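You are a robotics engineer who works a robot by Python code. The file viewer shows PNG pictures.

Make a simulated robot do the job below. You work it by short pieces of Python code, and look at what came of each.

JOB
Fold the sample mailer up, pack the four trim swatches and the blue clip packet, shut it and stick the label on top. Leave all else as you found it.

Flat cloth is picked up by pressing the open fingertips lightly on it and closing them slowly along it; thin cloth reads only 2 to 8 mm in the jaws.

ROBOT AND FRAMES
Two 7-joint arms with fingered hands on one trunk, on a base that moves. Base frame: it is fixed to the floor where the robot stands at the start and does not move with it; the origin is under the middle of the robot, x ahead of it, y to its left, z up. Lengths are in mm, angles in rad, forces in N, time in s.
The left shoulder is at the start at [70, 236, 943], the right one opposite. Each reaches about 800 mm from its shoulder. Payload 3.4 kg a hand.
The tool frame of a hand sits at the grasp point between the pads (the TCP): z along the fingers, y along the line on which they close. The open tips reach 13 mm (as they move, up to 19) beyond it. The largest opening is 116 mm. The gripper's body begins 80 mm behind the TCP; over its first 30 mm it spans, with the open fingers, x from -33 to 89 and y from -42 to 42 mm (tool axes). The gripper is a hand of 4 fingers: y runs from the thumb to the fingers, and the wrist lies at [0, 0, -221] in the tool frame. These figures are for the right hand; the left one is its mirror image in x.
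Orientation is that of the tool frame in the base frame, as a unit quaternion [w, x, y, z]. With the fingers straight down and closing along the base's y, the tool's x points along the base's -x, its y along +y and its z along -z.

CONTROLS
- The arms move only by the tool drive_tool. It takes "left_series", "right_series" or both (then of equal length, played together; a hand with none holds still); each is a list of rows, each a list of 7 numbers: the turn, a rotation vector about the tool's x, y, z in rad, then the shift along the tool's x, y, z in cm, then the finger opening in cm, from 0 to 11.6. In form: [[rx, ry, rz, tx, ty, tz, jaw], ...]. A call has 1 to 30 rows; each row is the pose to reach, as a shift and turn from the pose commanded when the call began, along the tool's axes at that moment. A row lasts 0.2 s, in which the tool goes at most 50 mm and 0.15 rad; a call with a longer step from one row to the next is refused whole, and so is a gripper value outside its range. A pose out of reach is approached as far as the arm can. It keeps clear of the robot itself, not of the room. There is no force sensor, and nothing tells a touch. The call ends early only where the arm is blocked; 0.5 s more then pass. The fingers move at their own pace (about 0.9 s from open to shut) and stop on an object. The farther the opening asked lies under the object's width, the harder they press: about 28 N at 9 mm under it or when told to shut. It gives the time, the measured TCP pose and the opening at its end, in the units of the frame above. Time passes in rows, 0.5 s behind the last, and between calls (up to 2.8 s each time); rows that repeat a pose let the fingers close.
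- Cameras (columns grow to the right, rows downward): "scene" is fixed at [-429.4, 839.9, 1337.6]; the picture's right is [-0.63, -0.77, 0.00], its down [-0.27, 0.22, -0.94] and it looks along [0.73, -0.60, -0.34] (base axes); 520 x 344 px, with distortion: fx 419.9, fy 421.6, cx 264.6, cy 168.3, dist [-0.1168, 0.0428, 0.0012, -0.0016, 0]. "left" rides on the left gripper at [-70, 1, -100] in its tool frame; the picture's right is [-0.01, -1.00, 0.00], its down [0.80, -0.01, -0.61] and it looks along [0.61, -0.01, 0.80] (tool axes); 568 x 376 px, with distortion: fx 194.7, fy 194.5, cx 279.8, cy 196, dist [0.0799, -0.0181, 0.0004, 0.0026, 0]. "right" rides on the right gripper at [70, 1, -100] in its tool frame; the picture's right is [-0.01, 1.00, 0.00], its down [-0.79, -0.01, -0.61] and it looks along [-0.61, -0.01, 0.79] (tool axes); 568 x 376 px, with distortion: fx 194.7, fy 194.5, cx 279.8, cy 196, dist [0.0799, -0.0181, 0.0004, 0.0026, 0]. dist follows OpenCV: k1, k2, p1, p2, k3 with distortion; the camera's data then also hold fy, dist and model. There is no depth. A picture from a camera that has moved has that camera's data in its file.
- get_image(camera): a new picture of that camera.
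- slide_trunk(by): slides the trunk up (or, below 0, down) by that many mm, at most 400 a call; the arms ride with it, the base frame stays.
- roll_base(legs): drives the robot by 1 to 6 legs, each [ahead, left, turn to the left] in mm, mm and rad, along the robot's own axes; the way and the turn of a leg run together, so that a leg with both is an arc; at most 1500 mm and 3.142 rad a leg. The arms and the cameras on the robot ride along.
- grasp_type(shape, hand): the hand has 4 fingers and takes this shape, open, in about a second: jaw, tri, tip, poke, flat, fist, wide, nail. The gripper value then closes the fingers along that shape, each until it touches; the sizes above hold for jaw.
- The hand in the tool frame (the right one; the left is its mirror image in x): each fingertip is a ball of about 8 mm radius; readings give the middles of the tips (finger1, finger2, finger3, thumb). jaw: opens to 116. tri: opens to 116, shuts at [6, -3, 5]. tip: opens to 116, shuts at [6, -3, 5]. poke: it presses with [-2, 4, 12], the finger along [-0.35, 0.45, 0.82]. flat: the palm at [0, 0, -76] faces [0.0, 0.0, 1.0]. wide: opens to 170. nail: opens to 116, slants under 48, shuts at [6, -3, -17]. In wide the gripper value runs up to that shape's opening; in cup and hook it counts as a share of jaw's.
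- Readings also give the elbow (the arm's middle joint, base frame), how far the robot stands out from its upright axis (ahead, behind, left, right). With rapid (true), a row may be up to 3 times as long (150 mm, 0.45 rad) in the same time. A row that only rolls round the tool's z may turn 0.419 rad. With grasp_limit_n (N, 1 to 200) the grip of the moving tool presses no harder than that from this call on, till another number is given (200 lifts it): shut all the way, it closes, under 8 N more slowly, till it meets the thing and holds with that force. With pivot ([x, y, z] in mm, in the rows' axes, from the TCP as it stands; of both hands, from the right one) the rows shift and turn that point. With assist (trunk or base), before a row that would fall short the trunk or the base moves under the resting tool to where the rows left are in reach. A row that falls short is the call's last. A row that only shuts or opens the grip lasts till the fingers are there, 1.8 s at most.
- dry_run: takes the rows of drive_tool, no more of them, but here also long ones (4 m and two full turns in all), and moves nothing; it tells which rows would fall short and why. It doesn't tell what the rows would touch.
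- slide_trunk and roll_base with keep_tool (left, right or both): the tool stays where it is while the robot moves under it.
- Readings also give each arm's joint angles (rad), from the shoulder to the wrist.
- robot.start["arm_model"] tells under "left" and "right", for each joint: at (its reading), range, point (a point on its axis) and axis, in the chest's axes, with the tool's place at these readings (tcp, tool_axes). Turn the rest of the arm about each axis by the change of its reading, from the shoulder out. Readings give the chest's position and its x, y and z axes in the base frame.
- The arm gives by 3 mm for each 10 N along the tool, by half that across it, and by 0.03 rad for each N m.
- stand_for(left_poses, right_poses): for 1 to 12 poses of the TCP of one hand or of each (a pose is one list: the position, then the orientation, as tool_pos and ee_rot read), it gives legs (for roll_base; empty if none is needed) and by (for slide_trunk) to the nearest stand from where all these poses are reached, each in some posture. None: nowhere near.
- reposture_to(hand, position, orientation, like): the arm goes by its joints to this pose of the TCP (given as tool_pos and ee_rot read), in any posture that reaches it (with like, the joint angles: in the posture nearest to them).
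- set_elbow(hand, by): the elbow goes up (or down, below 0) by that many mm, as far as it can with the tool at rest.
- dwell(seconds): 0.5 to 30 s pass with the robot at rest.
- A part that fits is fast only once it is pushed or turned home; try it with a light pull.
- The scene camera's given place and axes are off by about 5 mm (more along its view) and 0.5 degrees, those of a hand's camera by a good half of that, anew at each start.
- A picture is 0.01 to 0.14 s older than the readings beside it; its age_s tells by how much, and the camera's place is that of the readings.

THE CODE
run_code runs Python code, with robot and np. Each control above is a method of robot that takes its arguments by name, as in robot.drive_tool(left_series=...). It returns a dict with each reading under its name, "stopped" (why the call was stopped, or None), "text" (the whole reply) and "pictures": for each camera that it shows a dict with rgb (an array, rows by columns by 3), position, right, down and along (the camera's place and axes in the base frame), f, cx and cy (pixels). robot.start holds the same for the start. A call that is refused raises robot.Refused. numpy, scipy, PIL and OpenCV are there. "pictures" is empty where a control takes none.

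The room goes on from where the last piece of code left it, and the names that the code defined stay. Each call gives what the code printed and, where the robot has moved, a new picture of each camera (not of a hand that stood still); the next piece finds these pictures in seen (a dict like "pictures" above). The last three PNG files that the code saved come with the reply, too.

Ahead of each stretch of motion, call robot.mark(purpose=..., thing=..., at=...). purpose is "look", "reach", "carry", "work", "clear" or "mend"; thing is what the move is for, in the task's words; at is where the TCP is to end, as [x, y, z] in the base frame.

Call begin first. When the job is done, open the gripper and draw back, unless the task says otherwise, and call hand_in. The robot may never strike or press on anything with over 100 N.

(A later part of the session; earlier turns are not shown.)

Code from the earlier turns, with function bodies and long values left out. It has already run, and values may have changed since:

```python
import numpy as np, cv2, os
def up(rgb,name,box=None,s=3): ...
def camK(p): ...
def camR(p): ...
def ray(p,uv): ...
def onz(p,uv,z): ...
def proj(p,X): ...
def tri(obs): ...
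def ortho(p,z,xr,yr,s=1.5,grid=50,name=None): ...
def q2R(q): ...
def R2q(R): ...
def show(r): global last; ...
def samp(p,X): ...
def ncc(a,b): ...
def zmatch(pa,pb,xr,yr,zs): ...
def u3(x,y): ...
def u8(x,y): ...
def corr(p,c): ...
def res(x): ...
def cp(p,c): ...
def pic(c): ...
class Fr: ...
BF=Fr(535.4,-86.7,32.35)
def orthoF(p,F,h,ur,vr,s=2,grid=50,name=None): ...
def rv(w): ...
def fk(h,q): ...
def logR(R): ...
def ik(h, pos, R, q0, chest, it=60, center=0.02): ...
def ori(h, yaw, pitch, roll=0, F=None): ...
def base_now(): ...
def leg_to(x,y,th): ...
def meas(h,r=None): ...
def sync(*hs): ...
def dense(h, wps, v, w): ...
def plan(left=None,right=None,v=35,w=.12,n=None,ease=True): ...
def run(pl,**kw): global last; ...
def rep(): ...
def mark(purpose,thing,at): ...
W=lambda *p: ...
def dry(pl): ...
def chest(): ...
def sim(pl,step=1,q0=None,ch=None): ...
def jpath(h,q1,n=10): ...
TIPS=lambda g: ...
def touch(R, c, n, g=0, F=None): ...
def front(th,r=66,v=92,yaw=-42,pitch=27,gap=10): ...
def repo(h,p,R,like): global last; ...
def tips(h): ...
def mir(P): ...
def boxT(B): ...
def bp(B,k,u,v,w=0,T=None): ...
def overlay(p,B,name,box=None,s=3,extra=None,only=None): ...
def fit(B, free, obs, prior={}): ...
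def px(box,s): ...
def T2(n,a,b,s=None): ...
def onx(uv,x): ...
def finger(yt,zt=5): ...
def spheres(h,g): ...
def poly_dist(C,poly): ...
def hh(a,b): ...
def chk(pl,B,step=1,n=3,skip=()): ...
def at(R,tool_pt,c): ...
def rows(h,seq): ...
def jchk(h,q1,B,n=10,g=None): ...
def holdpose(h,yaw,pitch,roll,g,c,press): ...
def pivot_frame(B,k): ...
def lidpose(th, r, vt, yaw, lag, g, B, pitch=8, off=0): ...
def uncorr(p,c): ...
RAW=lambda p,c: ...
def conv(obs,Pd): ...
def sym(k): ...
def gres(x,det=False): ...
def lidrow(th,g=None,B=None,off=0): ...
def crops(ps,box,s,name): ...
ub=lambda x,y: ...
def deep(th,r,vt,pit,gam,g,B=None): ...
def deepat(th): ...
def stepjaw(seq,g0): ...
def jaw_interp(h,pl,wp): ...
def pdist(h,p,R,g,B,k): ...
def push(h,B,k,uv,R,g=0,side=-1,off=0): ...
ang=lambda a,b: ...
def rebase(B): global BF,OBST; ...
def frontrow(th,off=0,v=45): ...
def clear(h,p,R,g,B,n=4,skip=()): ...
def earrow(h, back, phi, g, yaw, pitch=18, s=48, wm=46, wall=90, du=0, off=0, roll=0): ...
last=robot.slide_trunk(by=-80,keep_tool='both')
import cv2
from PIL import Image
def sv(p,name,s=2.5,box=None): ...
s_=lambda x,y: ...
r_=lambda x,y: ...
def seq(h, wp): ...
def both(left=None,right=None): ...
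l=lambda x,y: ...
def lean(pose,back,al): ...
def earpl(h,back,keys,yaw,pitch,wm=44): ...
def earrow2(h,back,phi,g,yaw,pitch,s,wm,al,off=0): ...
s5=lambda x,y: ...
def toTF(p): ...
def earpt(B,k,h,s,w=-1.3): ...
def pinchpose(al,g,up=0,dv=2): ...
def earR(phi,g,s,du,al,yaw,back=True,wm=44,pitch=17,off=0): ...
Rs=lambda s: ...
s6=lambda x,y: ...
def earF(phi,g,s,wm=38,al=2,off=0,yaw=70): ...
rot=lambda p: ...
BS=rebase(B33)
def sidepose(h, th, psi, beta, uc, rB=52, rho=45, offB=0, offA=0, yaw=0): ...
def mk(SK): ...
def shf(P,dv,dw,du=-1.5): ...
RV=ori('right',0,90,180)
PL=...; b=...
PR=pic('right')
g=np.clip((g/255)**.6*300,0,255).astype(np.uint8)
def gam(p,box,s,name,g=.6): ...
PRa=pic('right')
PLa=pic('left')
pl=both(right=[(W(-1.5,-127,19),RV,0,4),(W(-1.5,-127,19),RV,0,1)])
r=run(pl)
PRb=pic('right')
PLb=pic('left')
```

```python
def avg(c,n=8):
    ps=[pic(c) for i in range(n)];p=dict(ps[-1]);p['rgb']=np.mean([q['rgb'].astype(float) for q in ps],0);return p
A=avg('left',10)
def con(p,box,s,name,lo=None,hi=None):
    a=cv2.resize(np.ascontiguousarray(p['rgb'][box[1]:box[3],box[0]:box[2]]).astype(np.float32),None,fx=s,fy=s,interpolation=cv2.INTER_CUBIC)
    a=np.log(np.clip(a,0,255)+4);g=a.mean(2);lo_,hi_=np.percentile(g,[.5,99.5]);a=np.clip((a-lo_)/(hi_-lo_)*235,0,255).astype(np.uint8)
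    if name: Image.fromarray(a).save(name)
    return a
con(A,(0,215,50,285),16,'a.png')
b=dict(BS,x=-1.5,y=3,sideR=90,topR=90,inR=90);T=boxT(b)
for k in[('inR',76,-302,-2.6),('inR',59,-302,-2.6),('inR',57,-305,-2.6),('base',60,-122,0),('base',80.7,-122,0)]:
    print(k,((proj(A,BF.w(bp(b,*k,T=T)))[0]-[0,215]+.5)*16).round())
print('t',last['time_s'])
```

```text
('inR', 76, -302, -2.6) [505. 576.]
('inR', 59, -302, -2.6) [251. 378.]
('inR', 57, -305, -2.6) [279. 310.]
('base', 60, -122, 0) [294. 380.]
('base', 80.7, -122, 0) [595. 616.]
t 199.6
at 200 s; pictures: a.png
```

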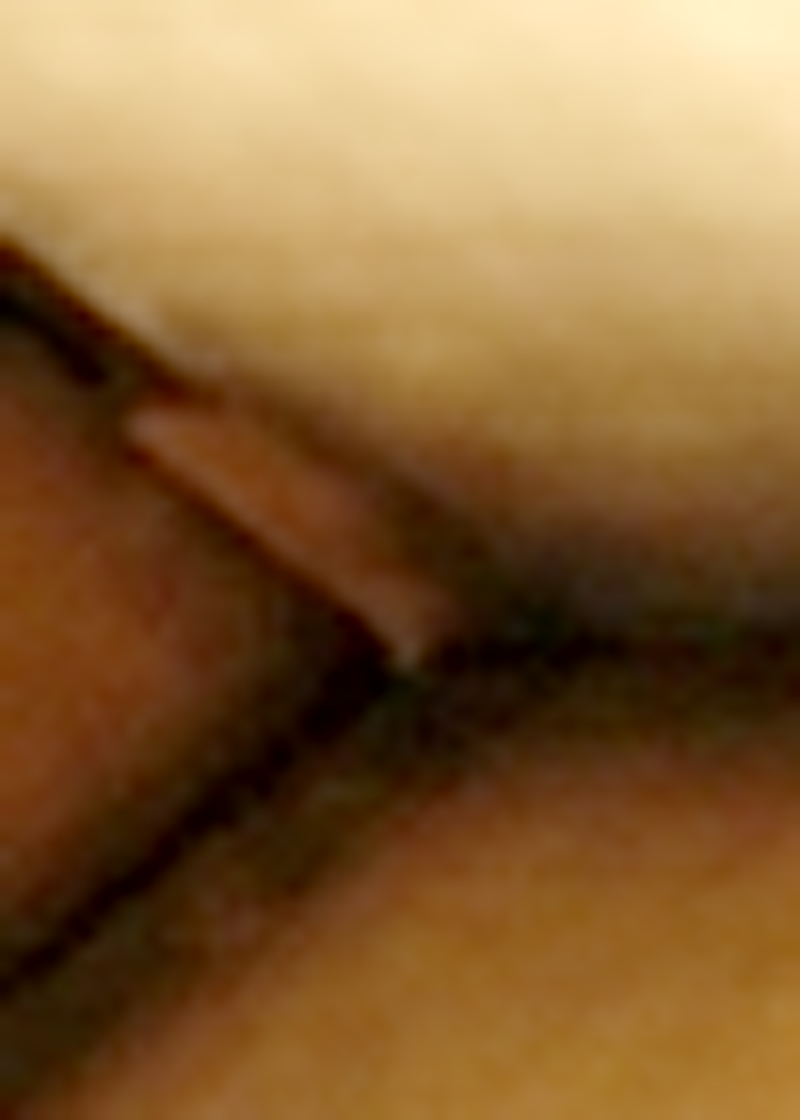

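```python
pl=both(right=[(W(-1.5,-124,30),RV,0,2),(W(-1.5,-122.5,31),RV,18,2)])
mark('mend','sample mailer',W(-1.5,-122.5,31));run(pl);print(tips('right'))
A=avg('left',10);con(A,(0,215,50,285),16,'a.png');PR=pic('right');gam(PR,(200,0,400,320),4,'b.png')
```

```text
t 201.0
left F [ -0.5 106.5  17.1] err [-1.5  2.1  0.6] rot [-0.001 -0.008  0.005] gap 0.0 q [ 1.15  0.61 -1.38  1.87  1.22 -1.61 -0.36] elb [-122.  386.  235.]
right F [  -1.5 -125.4   32. ] err [ 0.  -2.9  1. ] rot [-0.006 -0.001  0.002] gap 19.4 q [ 0.93  0.66 -1.08  1.91  1.11 -1.78 -0.54] elb [-181. -364.  204.]
[[ -20.6 -108.9   29.8]
 [  17.9 -109.1   30.6]
 [  17.7 -135.4   28.9]
 [ -19.7 -135.4   30.5]]
at 201 s; pictures: scene, right, a.png, b.png
```

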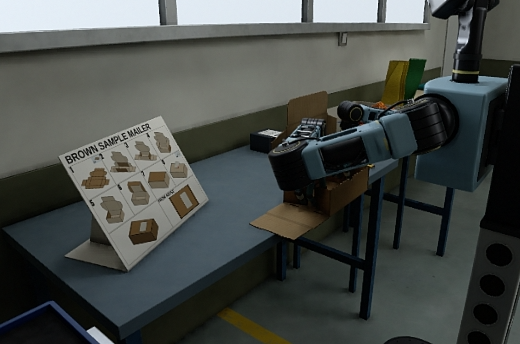

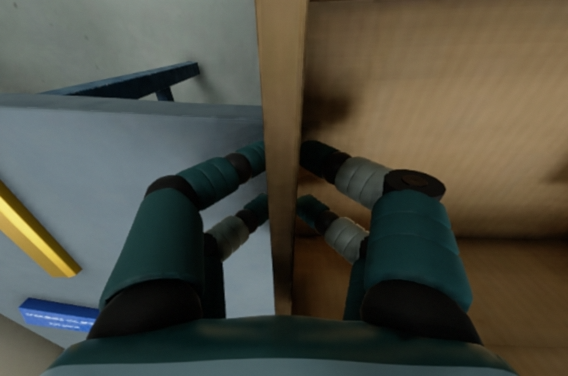

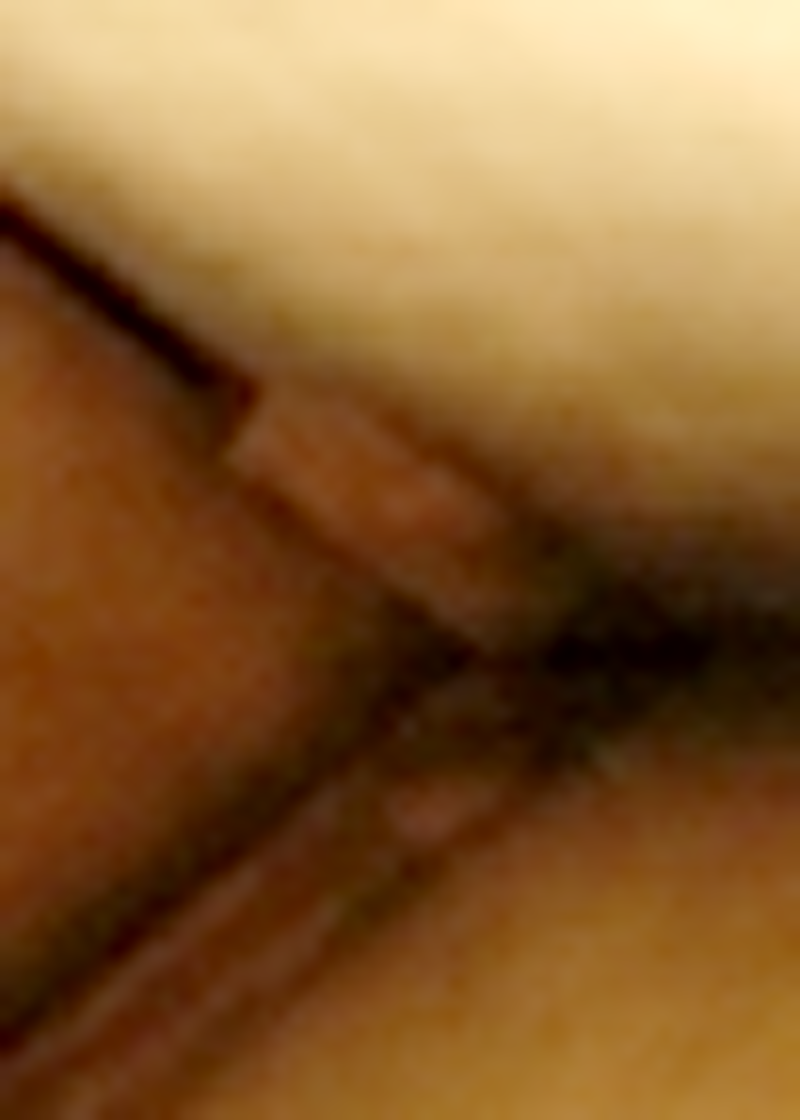

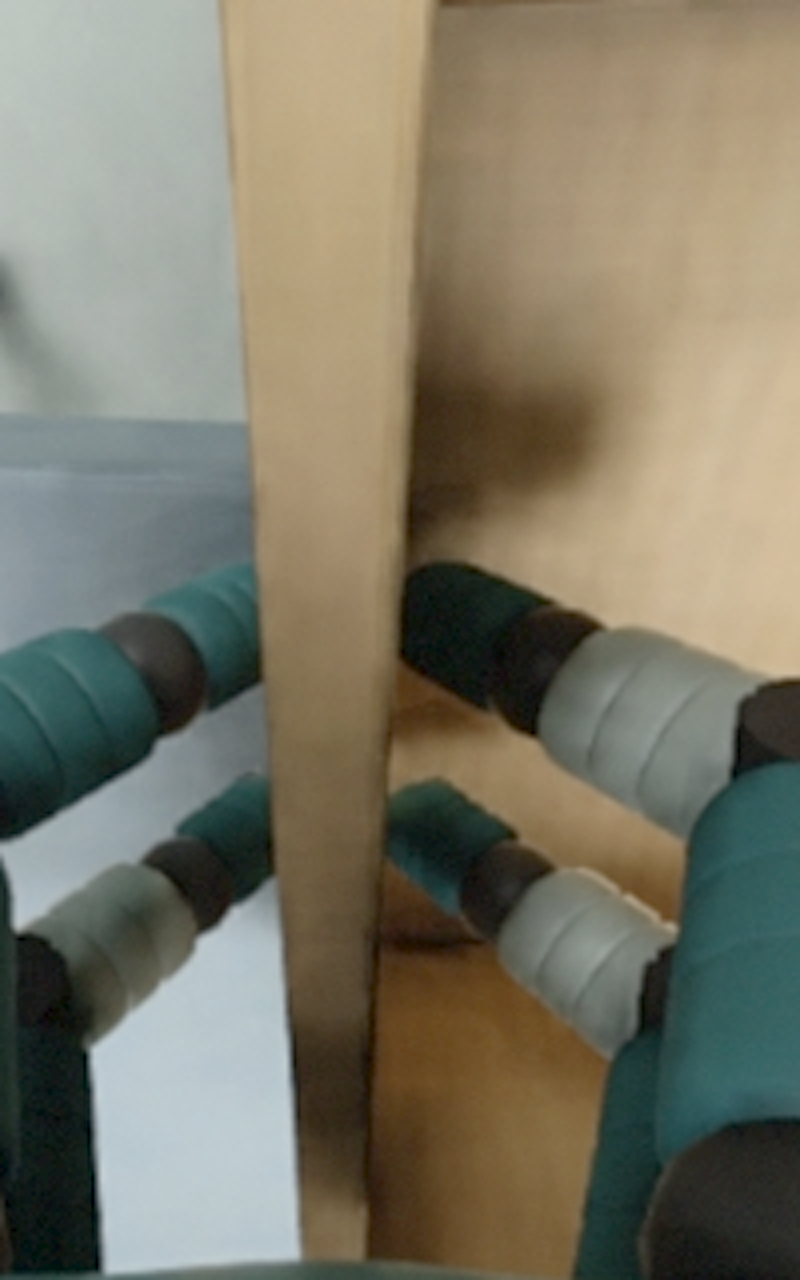

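```python
RP=ori('right',0,116,180)
wr=[(W(-24,-122.5,36),ori('right',0,103,180),18,2),(W(-45,-122.5,37),RP,18,2),(W(-45,-122.5,23),RP,18,3)]
pl=both(right=wr);b=dict(BS,x=-1.5,y=2.5,sideR=90,topR=70,inR=105)
chk(pl,b,1,4)
if dry(pl):
    mark('work','sample mailer',wr[-1][0]);run(pl);print(tips('right'))
    A=avg('left',6);con(A,(0,215,50,285),16,'a.png');PR=pic('right');gam(PR,(0,0,568,376),2.5,'b.png')
```

```text
r 0 [ -13. -123.   34.] [(2, 'eBR', 'tipb+'), (2, 'inR', 'tipb+'), (2, 'sideR', 'tipc-'), (7, 'eFR', 'tipc+')] hands 120
r 1 [ -24. -123.   36.] [(2, 'inR', 'tipb+'), (2, 'sideR', 'tipc-'), (3, 'dustR', 'wrist'), (3, 'lid', 'wrist')] hands 120
r 2 [ -34. -123.   36.] [(-11, 'dustR', 'wrist'), (-11, 'lid', 'wrist'), (-10, 'tuck', 'wrist'), (2, 'inR', 'tipb+')] hands 121
r 3 [ -45. -122.   37.] [(-24, 'dustR', 'wrist'), (-23, 'lid', 'wrist'), (-21, 'tuck', 'wrist'), (2, 'inR', 'tipb+')] hands 121
r 4 [ -45. -122.   32.] [(-24, 'dustR', 'wrist'), (-23, 'lid', 'wrist'), (-20, 'tuck', 'wrist'), (1, 'inR', 'tipb+')] hands 121
r 5 [ -45. -122.   28.] [(-24, 'dustR', 'wrist'), (-23, 'lid', 'wrist'), (-18, 'tuck', 'wrist'), (1, 'inR', 'tipb+')] hands 121
r 6 [ -45. -122.   23.] [(-24, 'dustR', 'wrist'), (-23, 'lid', 'wrist'), (-15, 'tuck', 'wrist'), (-3, 'topR', 'palm')] hands 121
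rows 7 every row is in reach
t 203.1
left F [ -1.8 107.   19.1] err [-2.7  2.5  2.6] rot [ 0.001 -0.01  -0.007] gap 0.0 q [ 1.15  0.61 -1.38  1.87  1.22 -1.61 -0.38] elb [-123.  386.  237.]
right F [ -45.2 -123.4   28.5] err [-0.2 -0.9  5.5] rot [-0.006 -0.007 -0.001] gap 17.4 q [ 1.19  0.61 -1.4   1.62  1.63 -1.8  -0.58] elb [-148. -355.  245.]
[[ -62.2 -106.7   35.5]
 [ -29.1 -111.7   17.7]
 [ -28.9 -132.    18.5]
 [ -61.5 -128.1   36.4]]
at 203 s; pictures: scene, right, a.png, b.png
```

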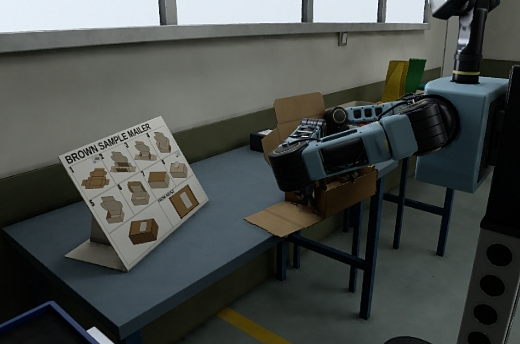

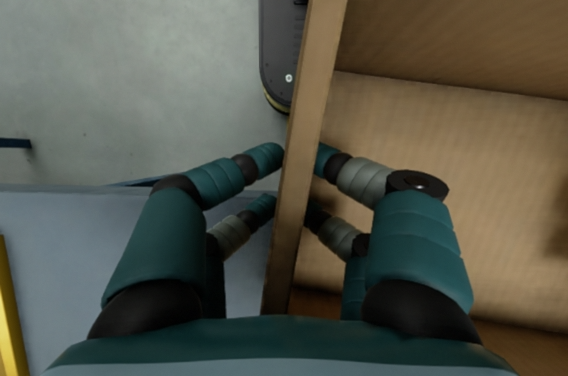

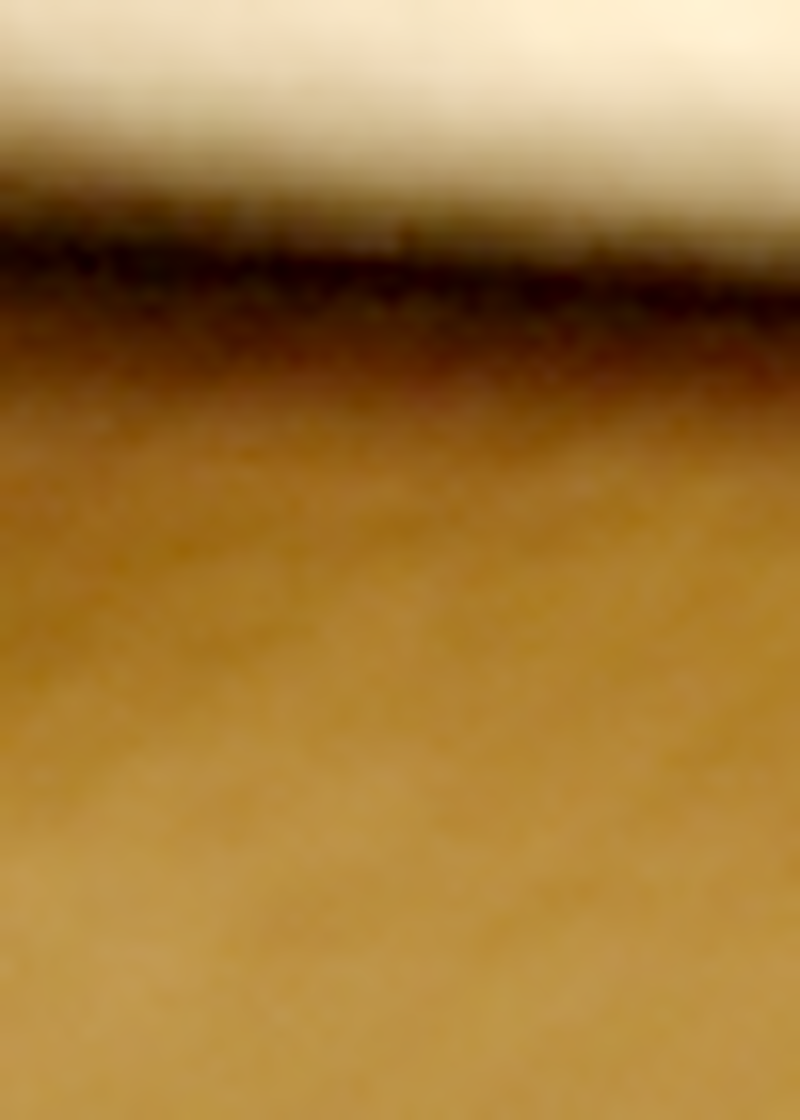

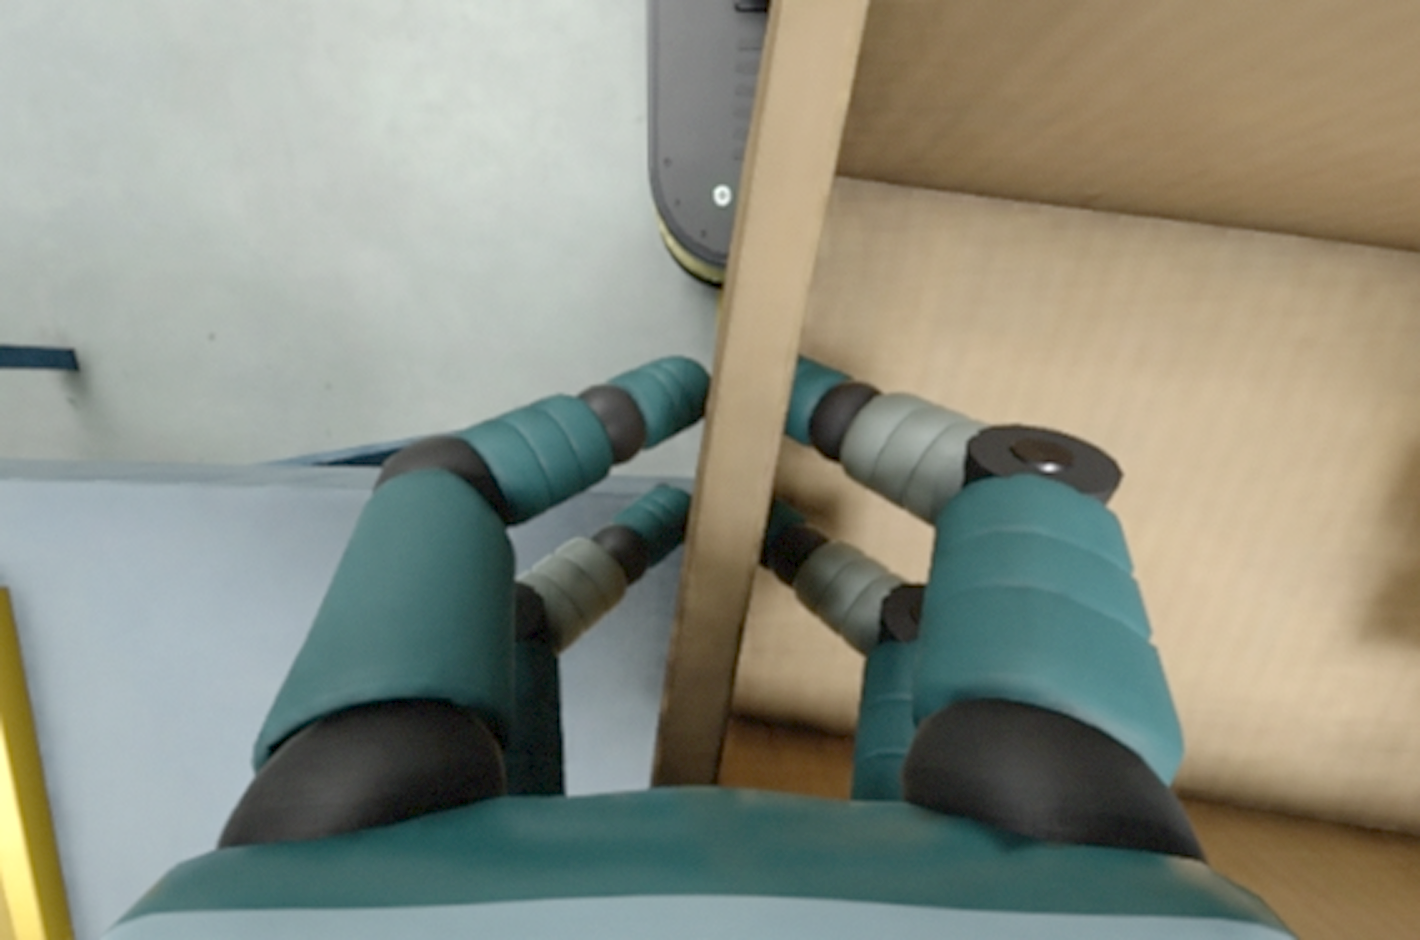

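```python
PS=pic('scene');PL=pic('left')
b=dict(BS,x=-14,y=2.5,rz=-8,sideR=90,topR=80,inR=100,lid=-18)
overlay(PR,b,'r.png',None,2.5);overlay(PS,b,'s.png',(220,70,400,250),6);overlay(PL,b,'l.png',None,2.5)
```

```text
at 203 s; pictures: r.png, s.png, l.png
```

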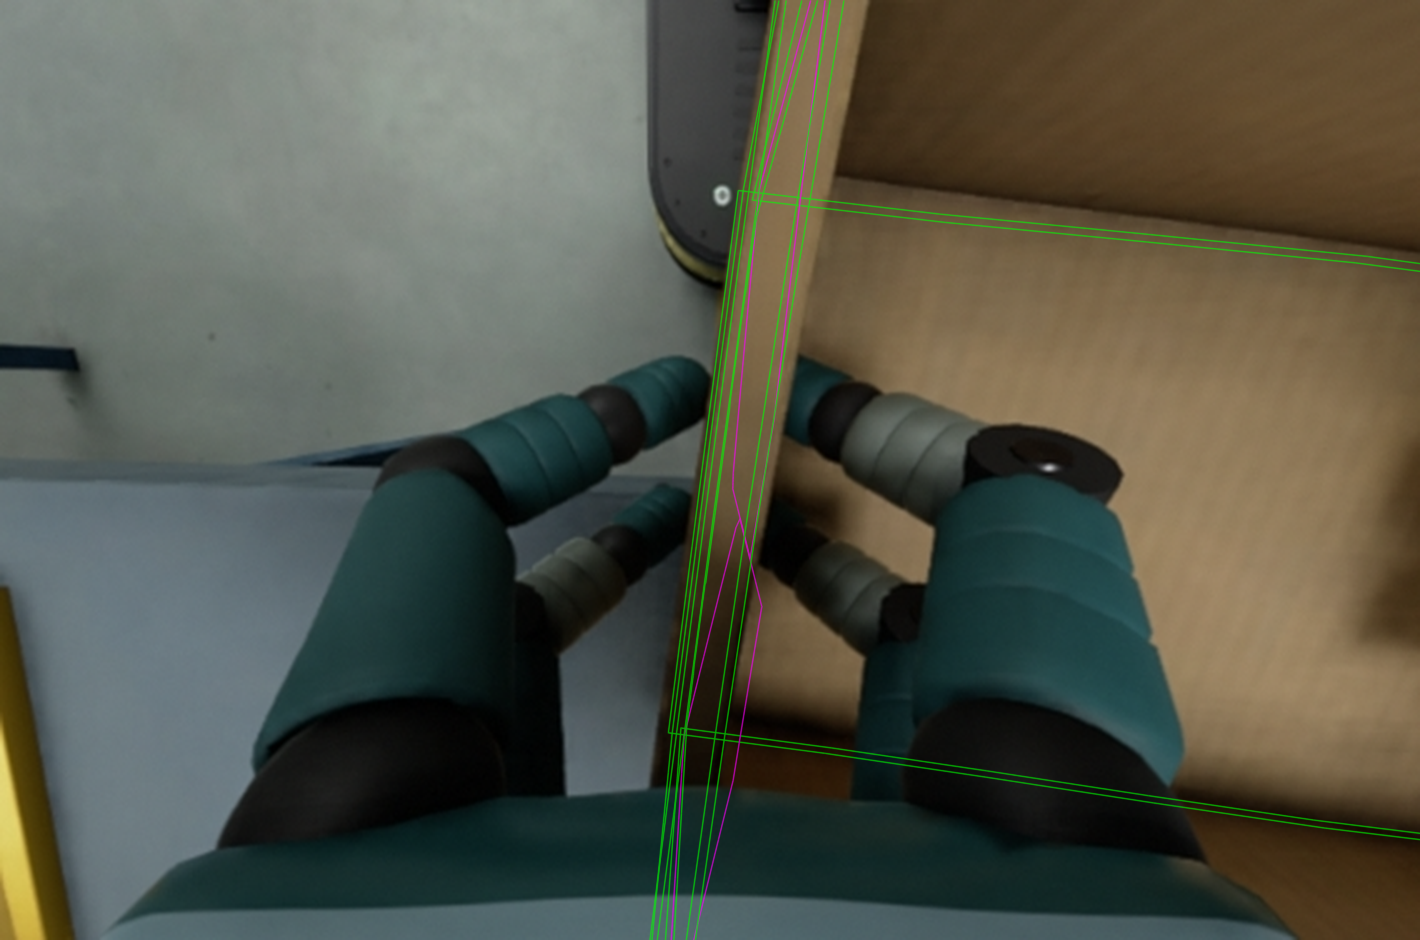

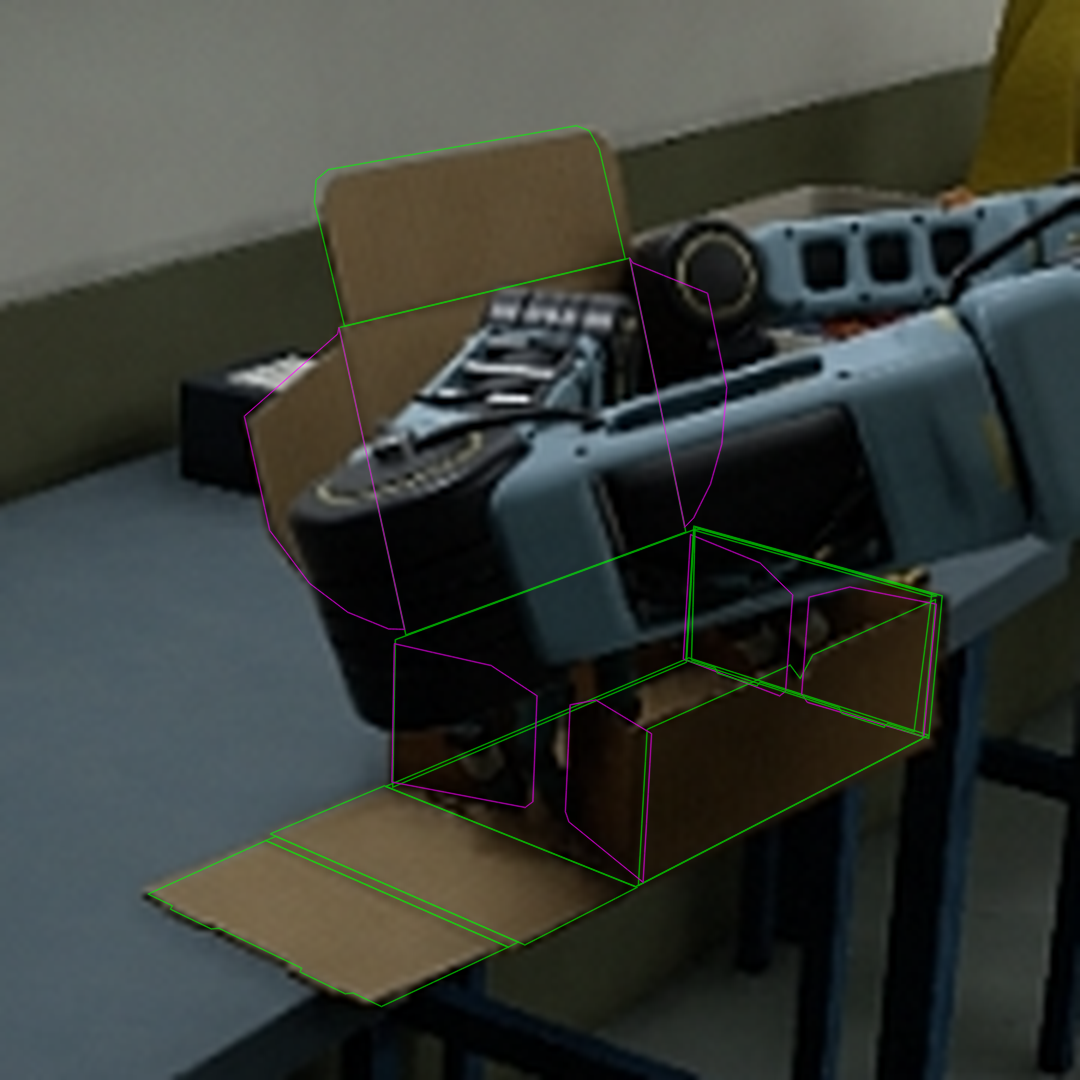

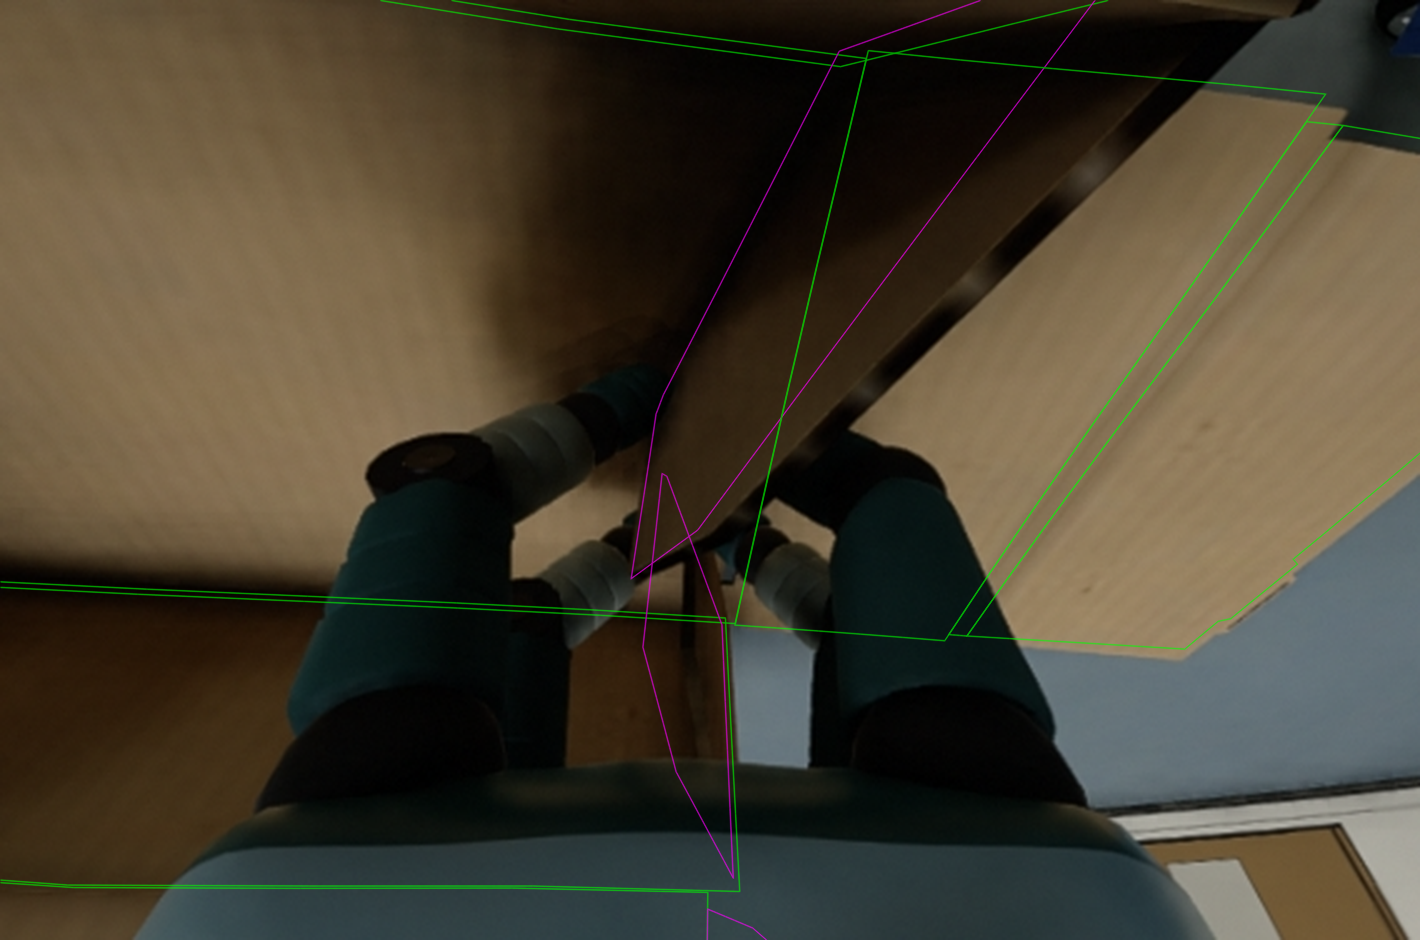

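```python
wr=[(W(-43,-122.5,28),RP,0,1),(W(-10,-123.5,28),RP,0,4),(W(-10,-123.5,15),RP,0,3),(W(-10,-123.5,15),RP,0,1)]
pl=both(right=wr)
if dry(pl):
    mark('work','sample mailer',wr[-1][0]);run(pl);print(tips('right'))
    A=avg('left',8);con(A,(0,200,60,300),11,'a.png');PR=pic('right');PS=pic('scene');b=dict(BS,x=-1.5,y=2.5,rz=0,sideR=90,topR=90,inR=90,lid=-18)
    overlay(PR,b,'r.png',None,2.5);overlay(PS,b,'s.png',(220,70,400,250),6)
```

```text
rows 9 every row is in reach
t 205.0
left F [ -0.3 106.7  19. ] err [-1.3  2.2  2.5] rot [ 0.    -0.014  0.007] gap 0.0 q [ 1.15  0.61 -1.38  1.86  1.22 -1.61 -0.37] elb [-122.  382.  236.]
right F [ -12.5 -126.9   27.4] err [-2.5 -3.4 12.4] rot [ 0.004 -0.009  0.015] gap 14.9 q [ 1.22  0.53 -1.39  1.43  1.61 -1.82 -0.7 ] elb [-137. -335.  248.]
[[ -30.4 -115.1   34.7]
 [   3.2 -116.5   17.3]
 [   3.9 -135.1   17.4]
 [ -30.1 -134.1   34.6]]
at 205 s; pictures: scene, right, a.png, r.png, s.png
```

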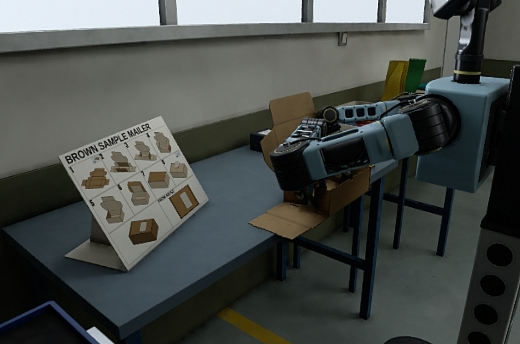

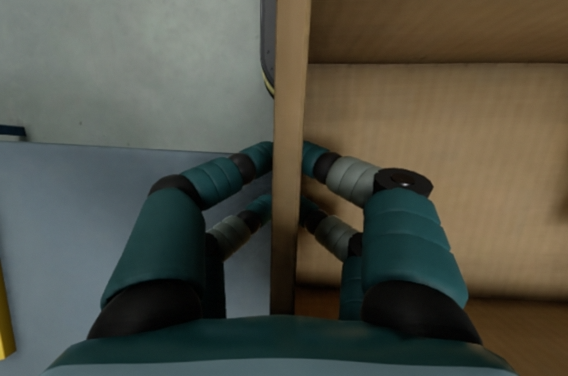

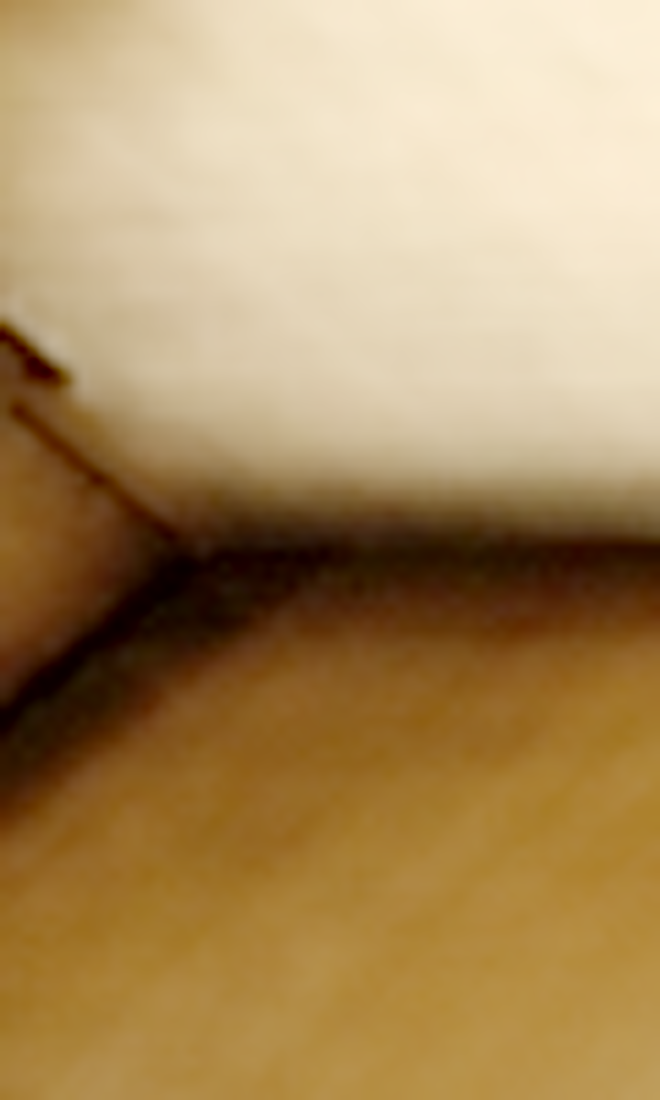

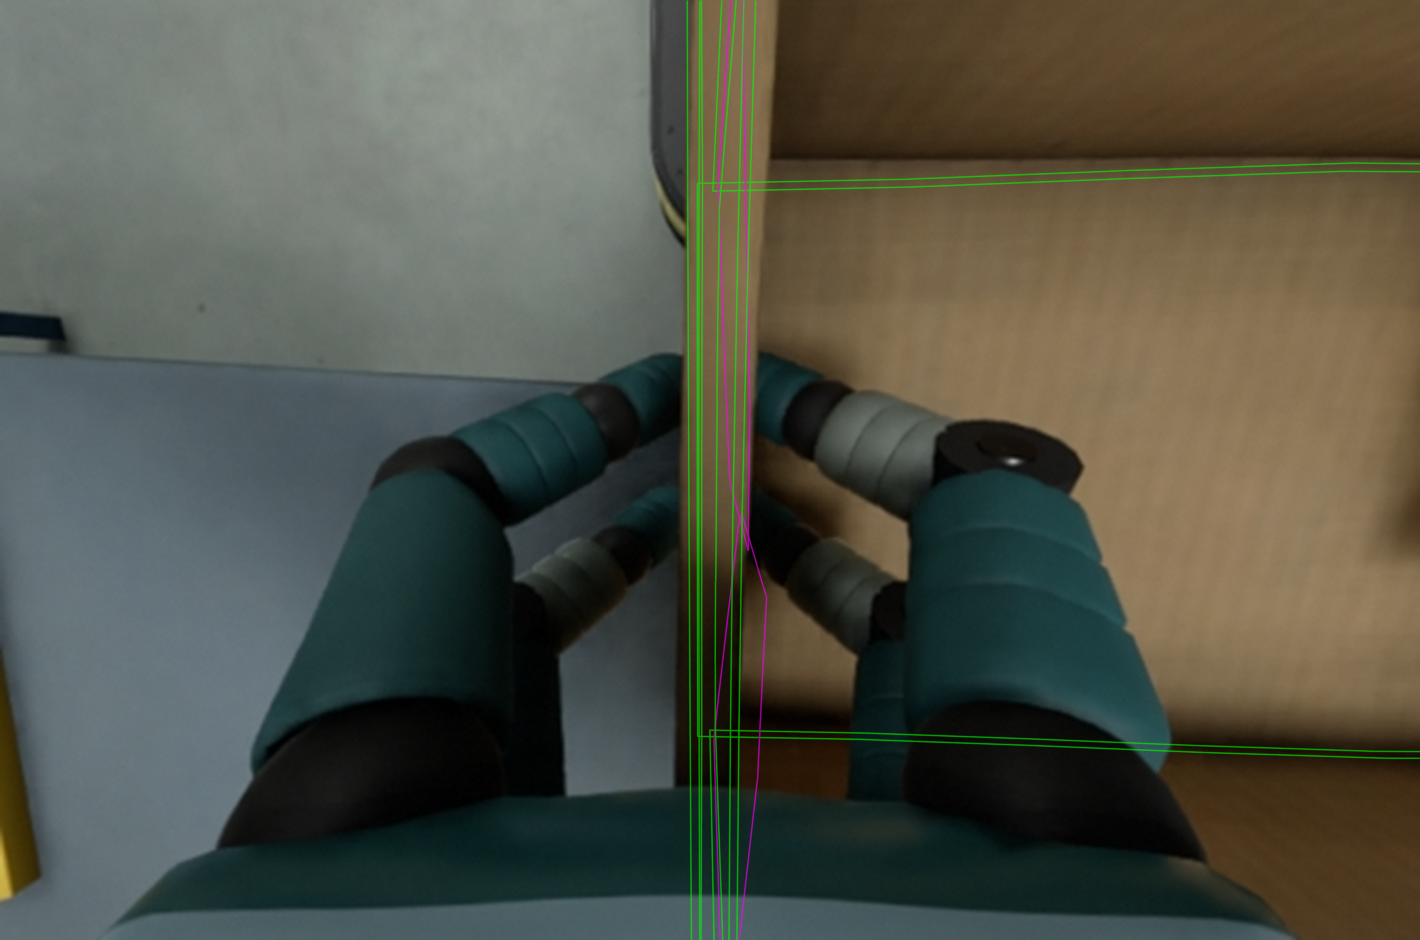

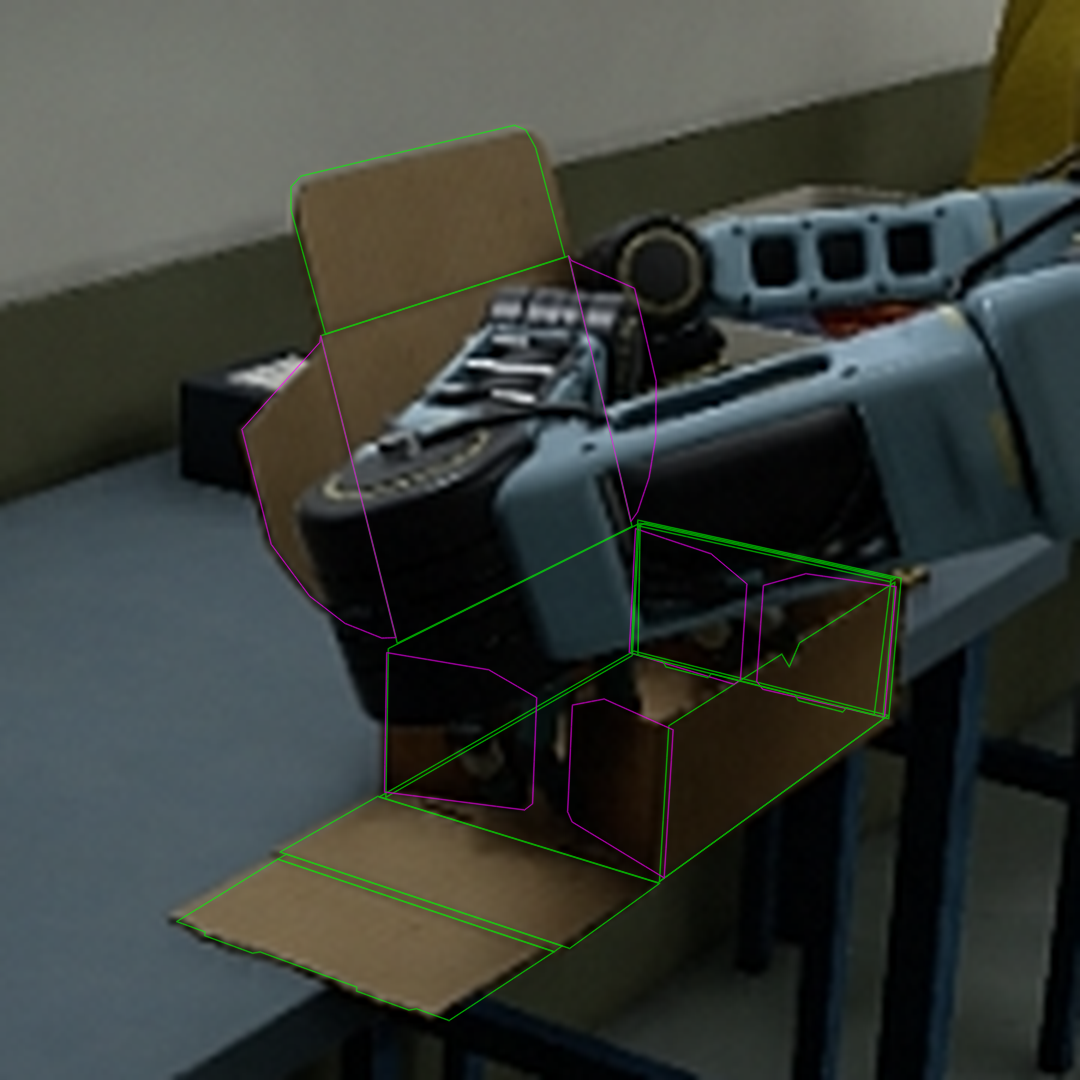

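```python
wr=[(W(-10,-124,29),RP,0,2),(W(-10,-120,31),RP,48,3)]
pl=both(right=wr);mark('work','sample mailer',wr[-1][0]);run(pl);print(tips('right'))
A=avg('left',8);con(A,(0,200,60,300),11,'a.png');PR=pic('right');gam(PR,(0,0,568,376),2.5,'b.png')
```

```text
t 206.6
left F [ -0.4 105.   19.8] err [-1.4  0.5  3.3] rot [-0.002 -0.012  0.007] gap 0.0 q [ 1.15  0.61 -1.38  1.87  1.22 -1.61 -0.36] elb [-123.  386.  239.]
right F [ -10.5 -119.5   31.2] err [-0.5  0.5  0.2] rot [ 0.001 -0.001  0.006] gap 52.3 q [ 1.22  0.52 -1.38  1.44  1.62 -1.83 -0.67] elb [-135. -332.  248.]
[[ -30.4  -87.9   36.1]
 [   4.4  -77.7   19.3]
 [   4.1 -152.6   18.5]
 [ -27.7 -152.9   35.6]]
at 207 s; pictures: scene, right, a.png, b.png
```

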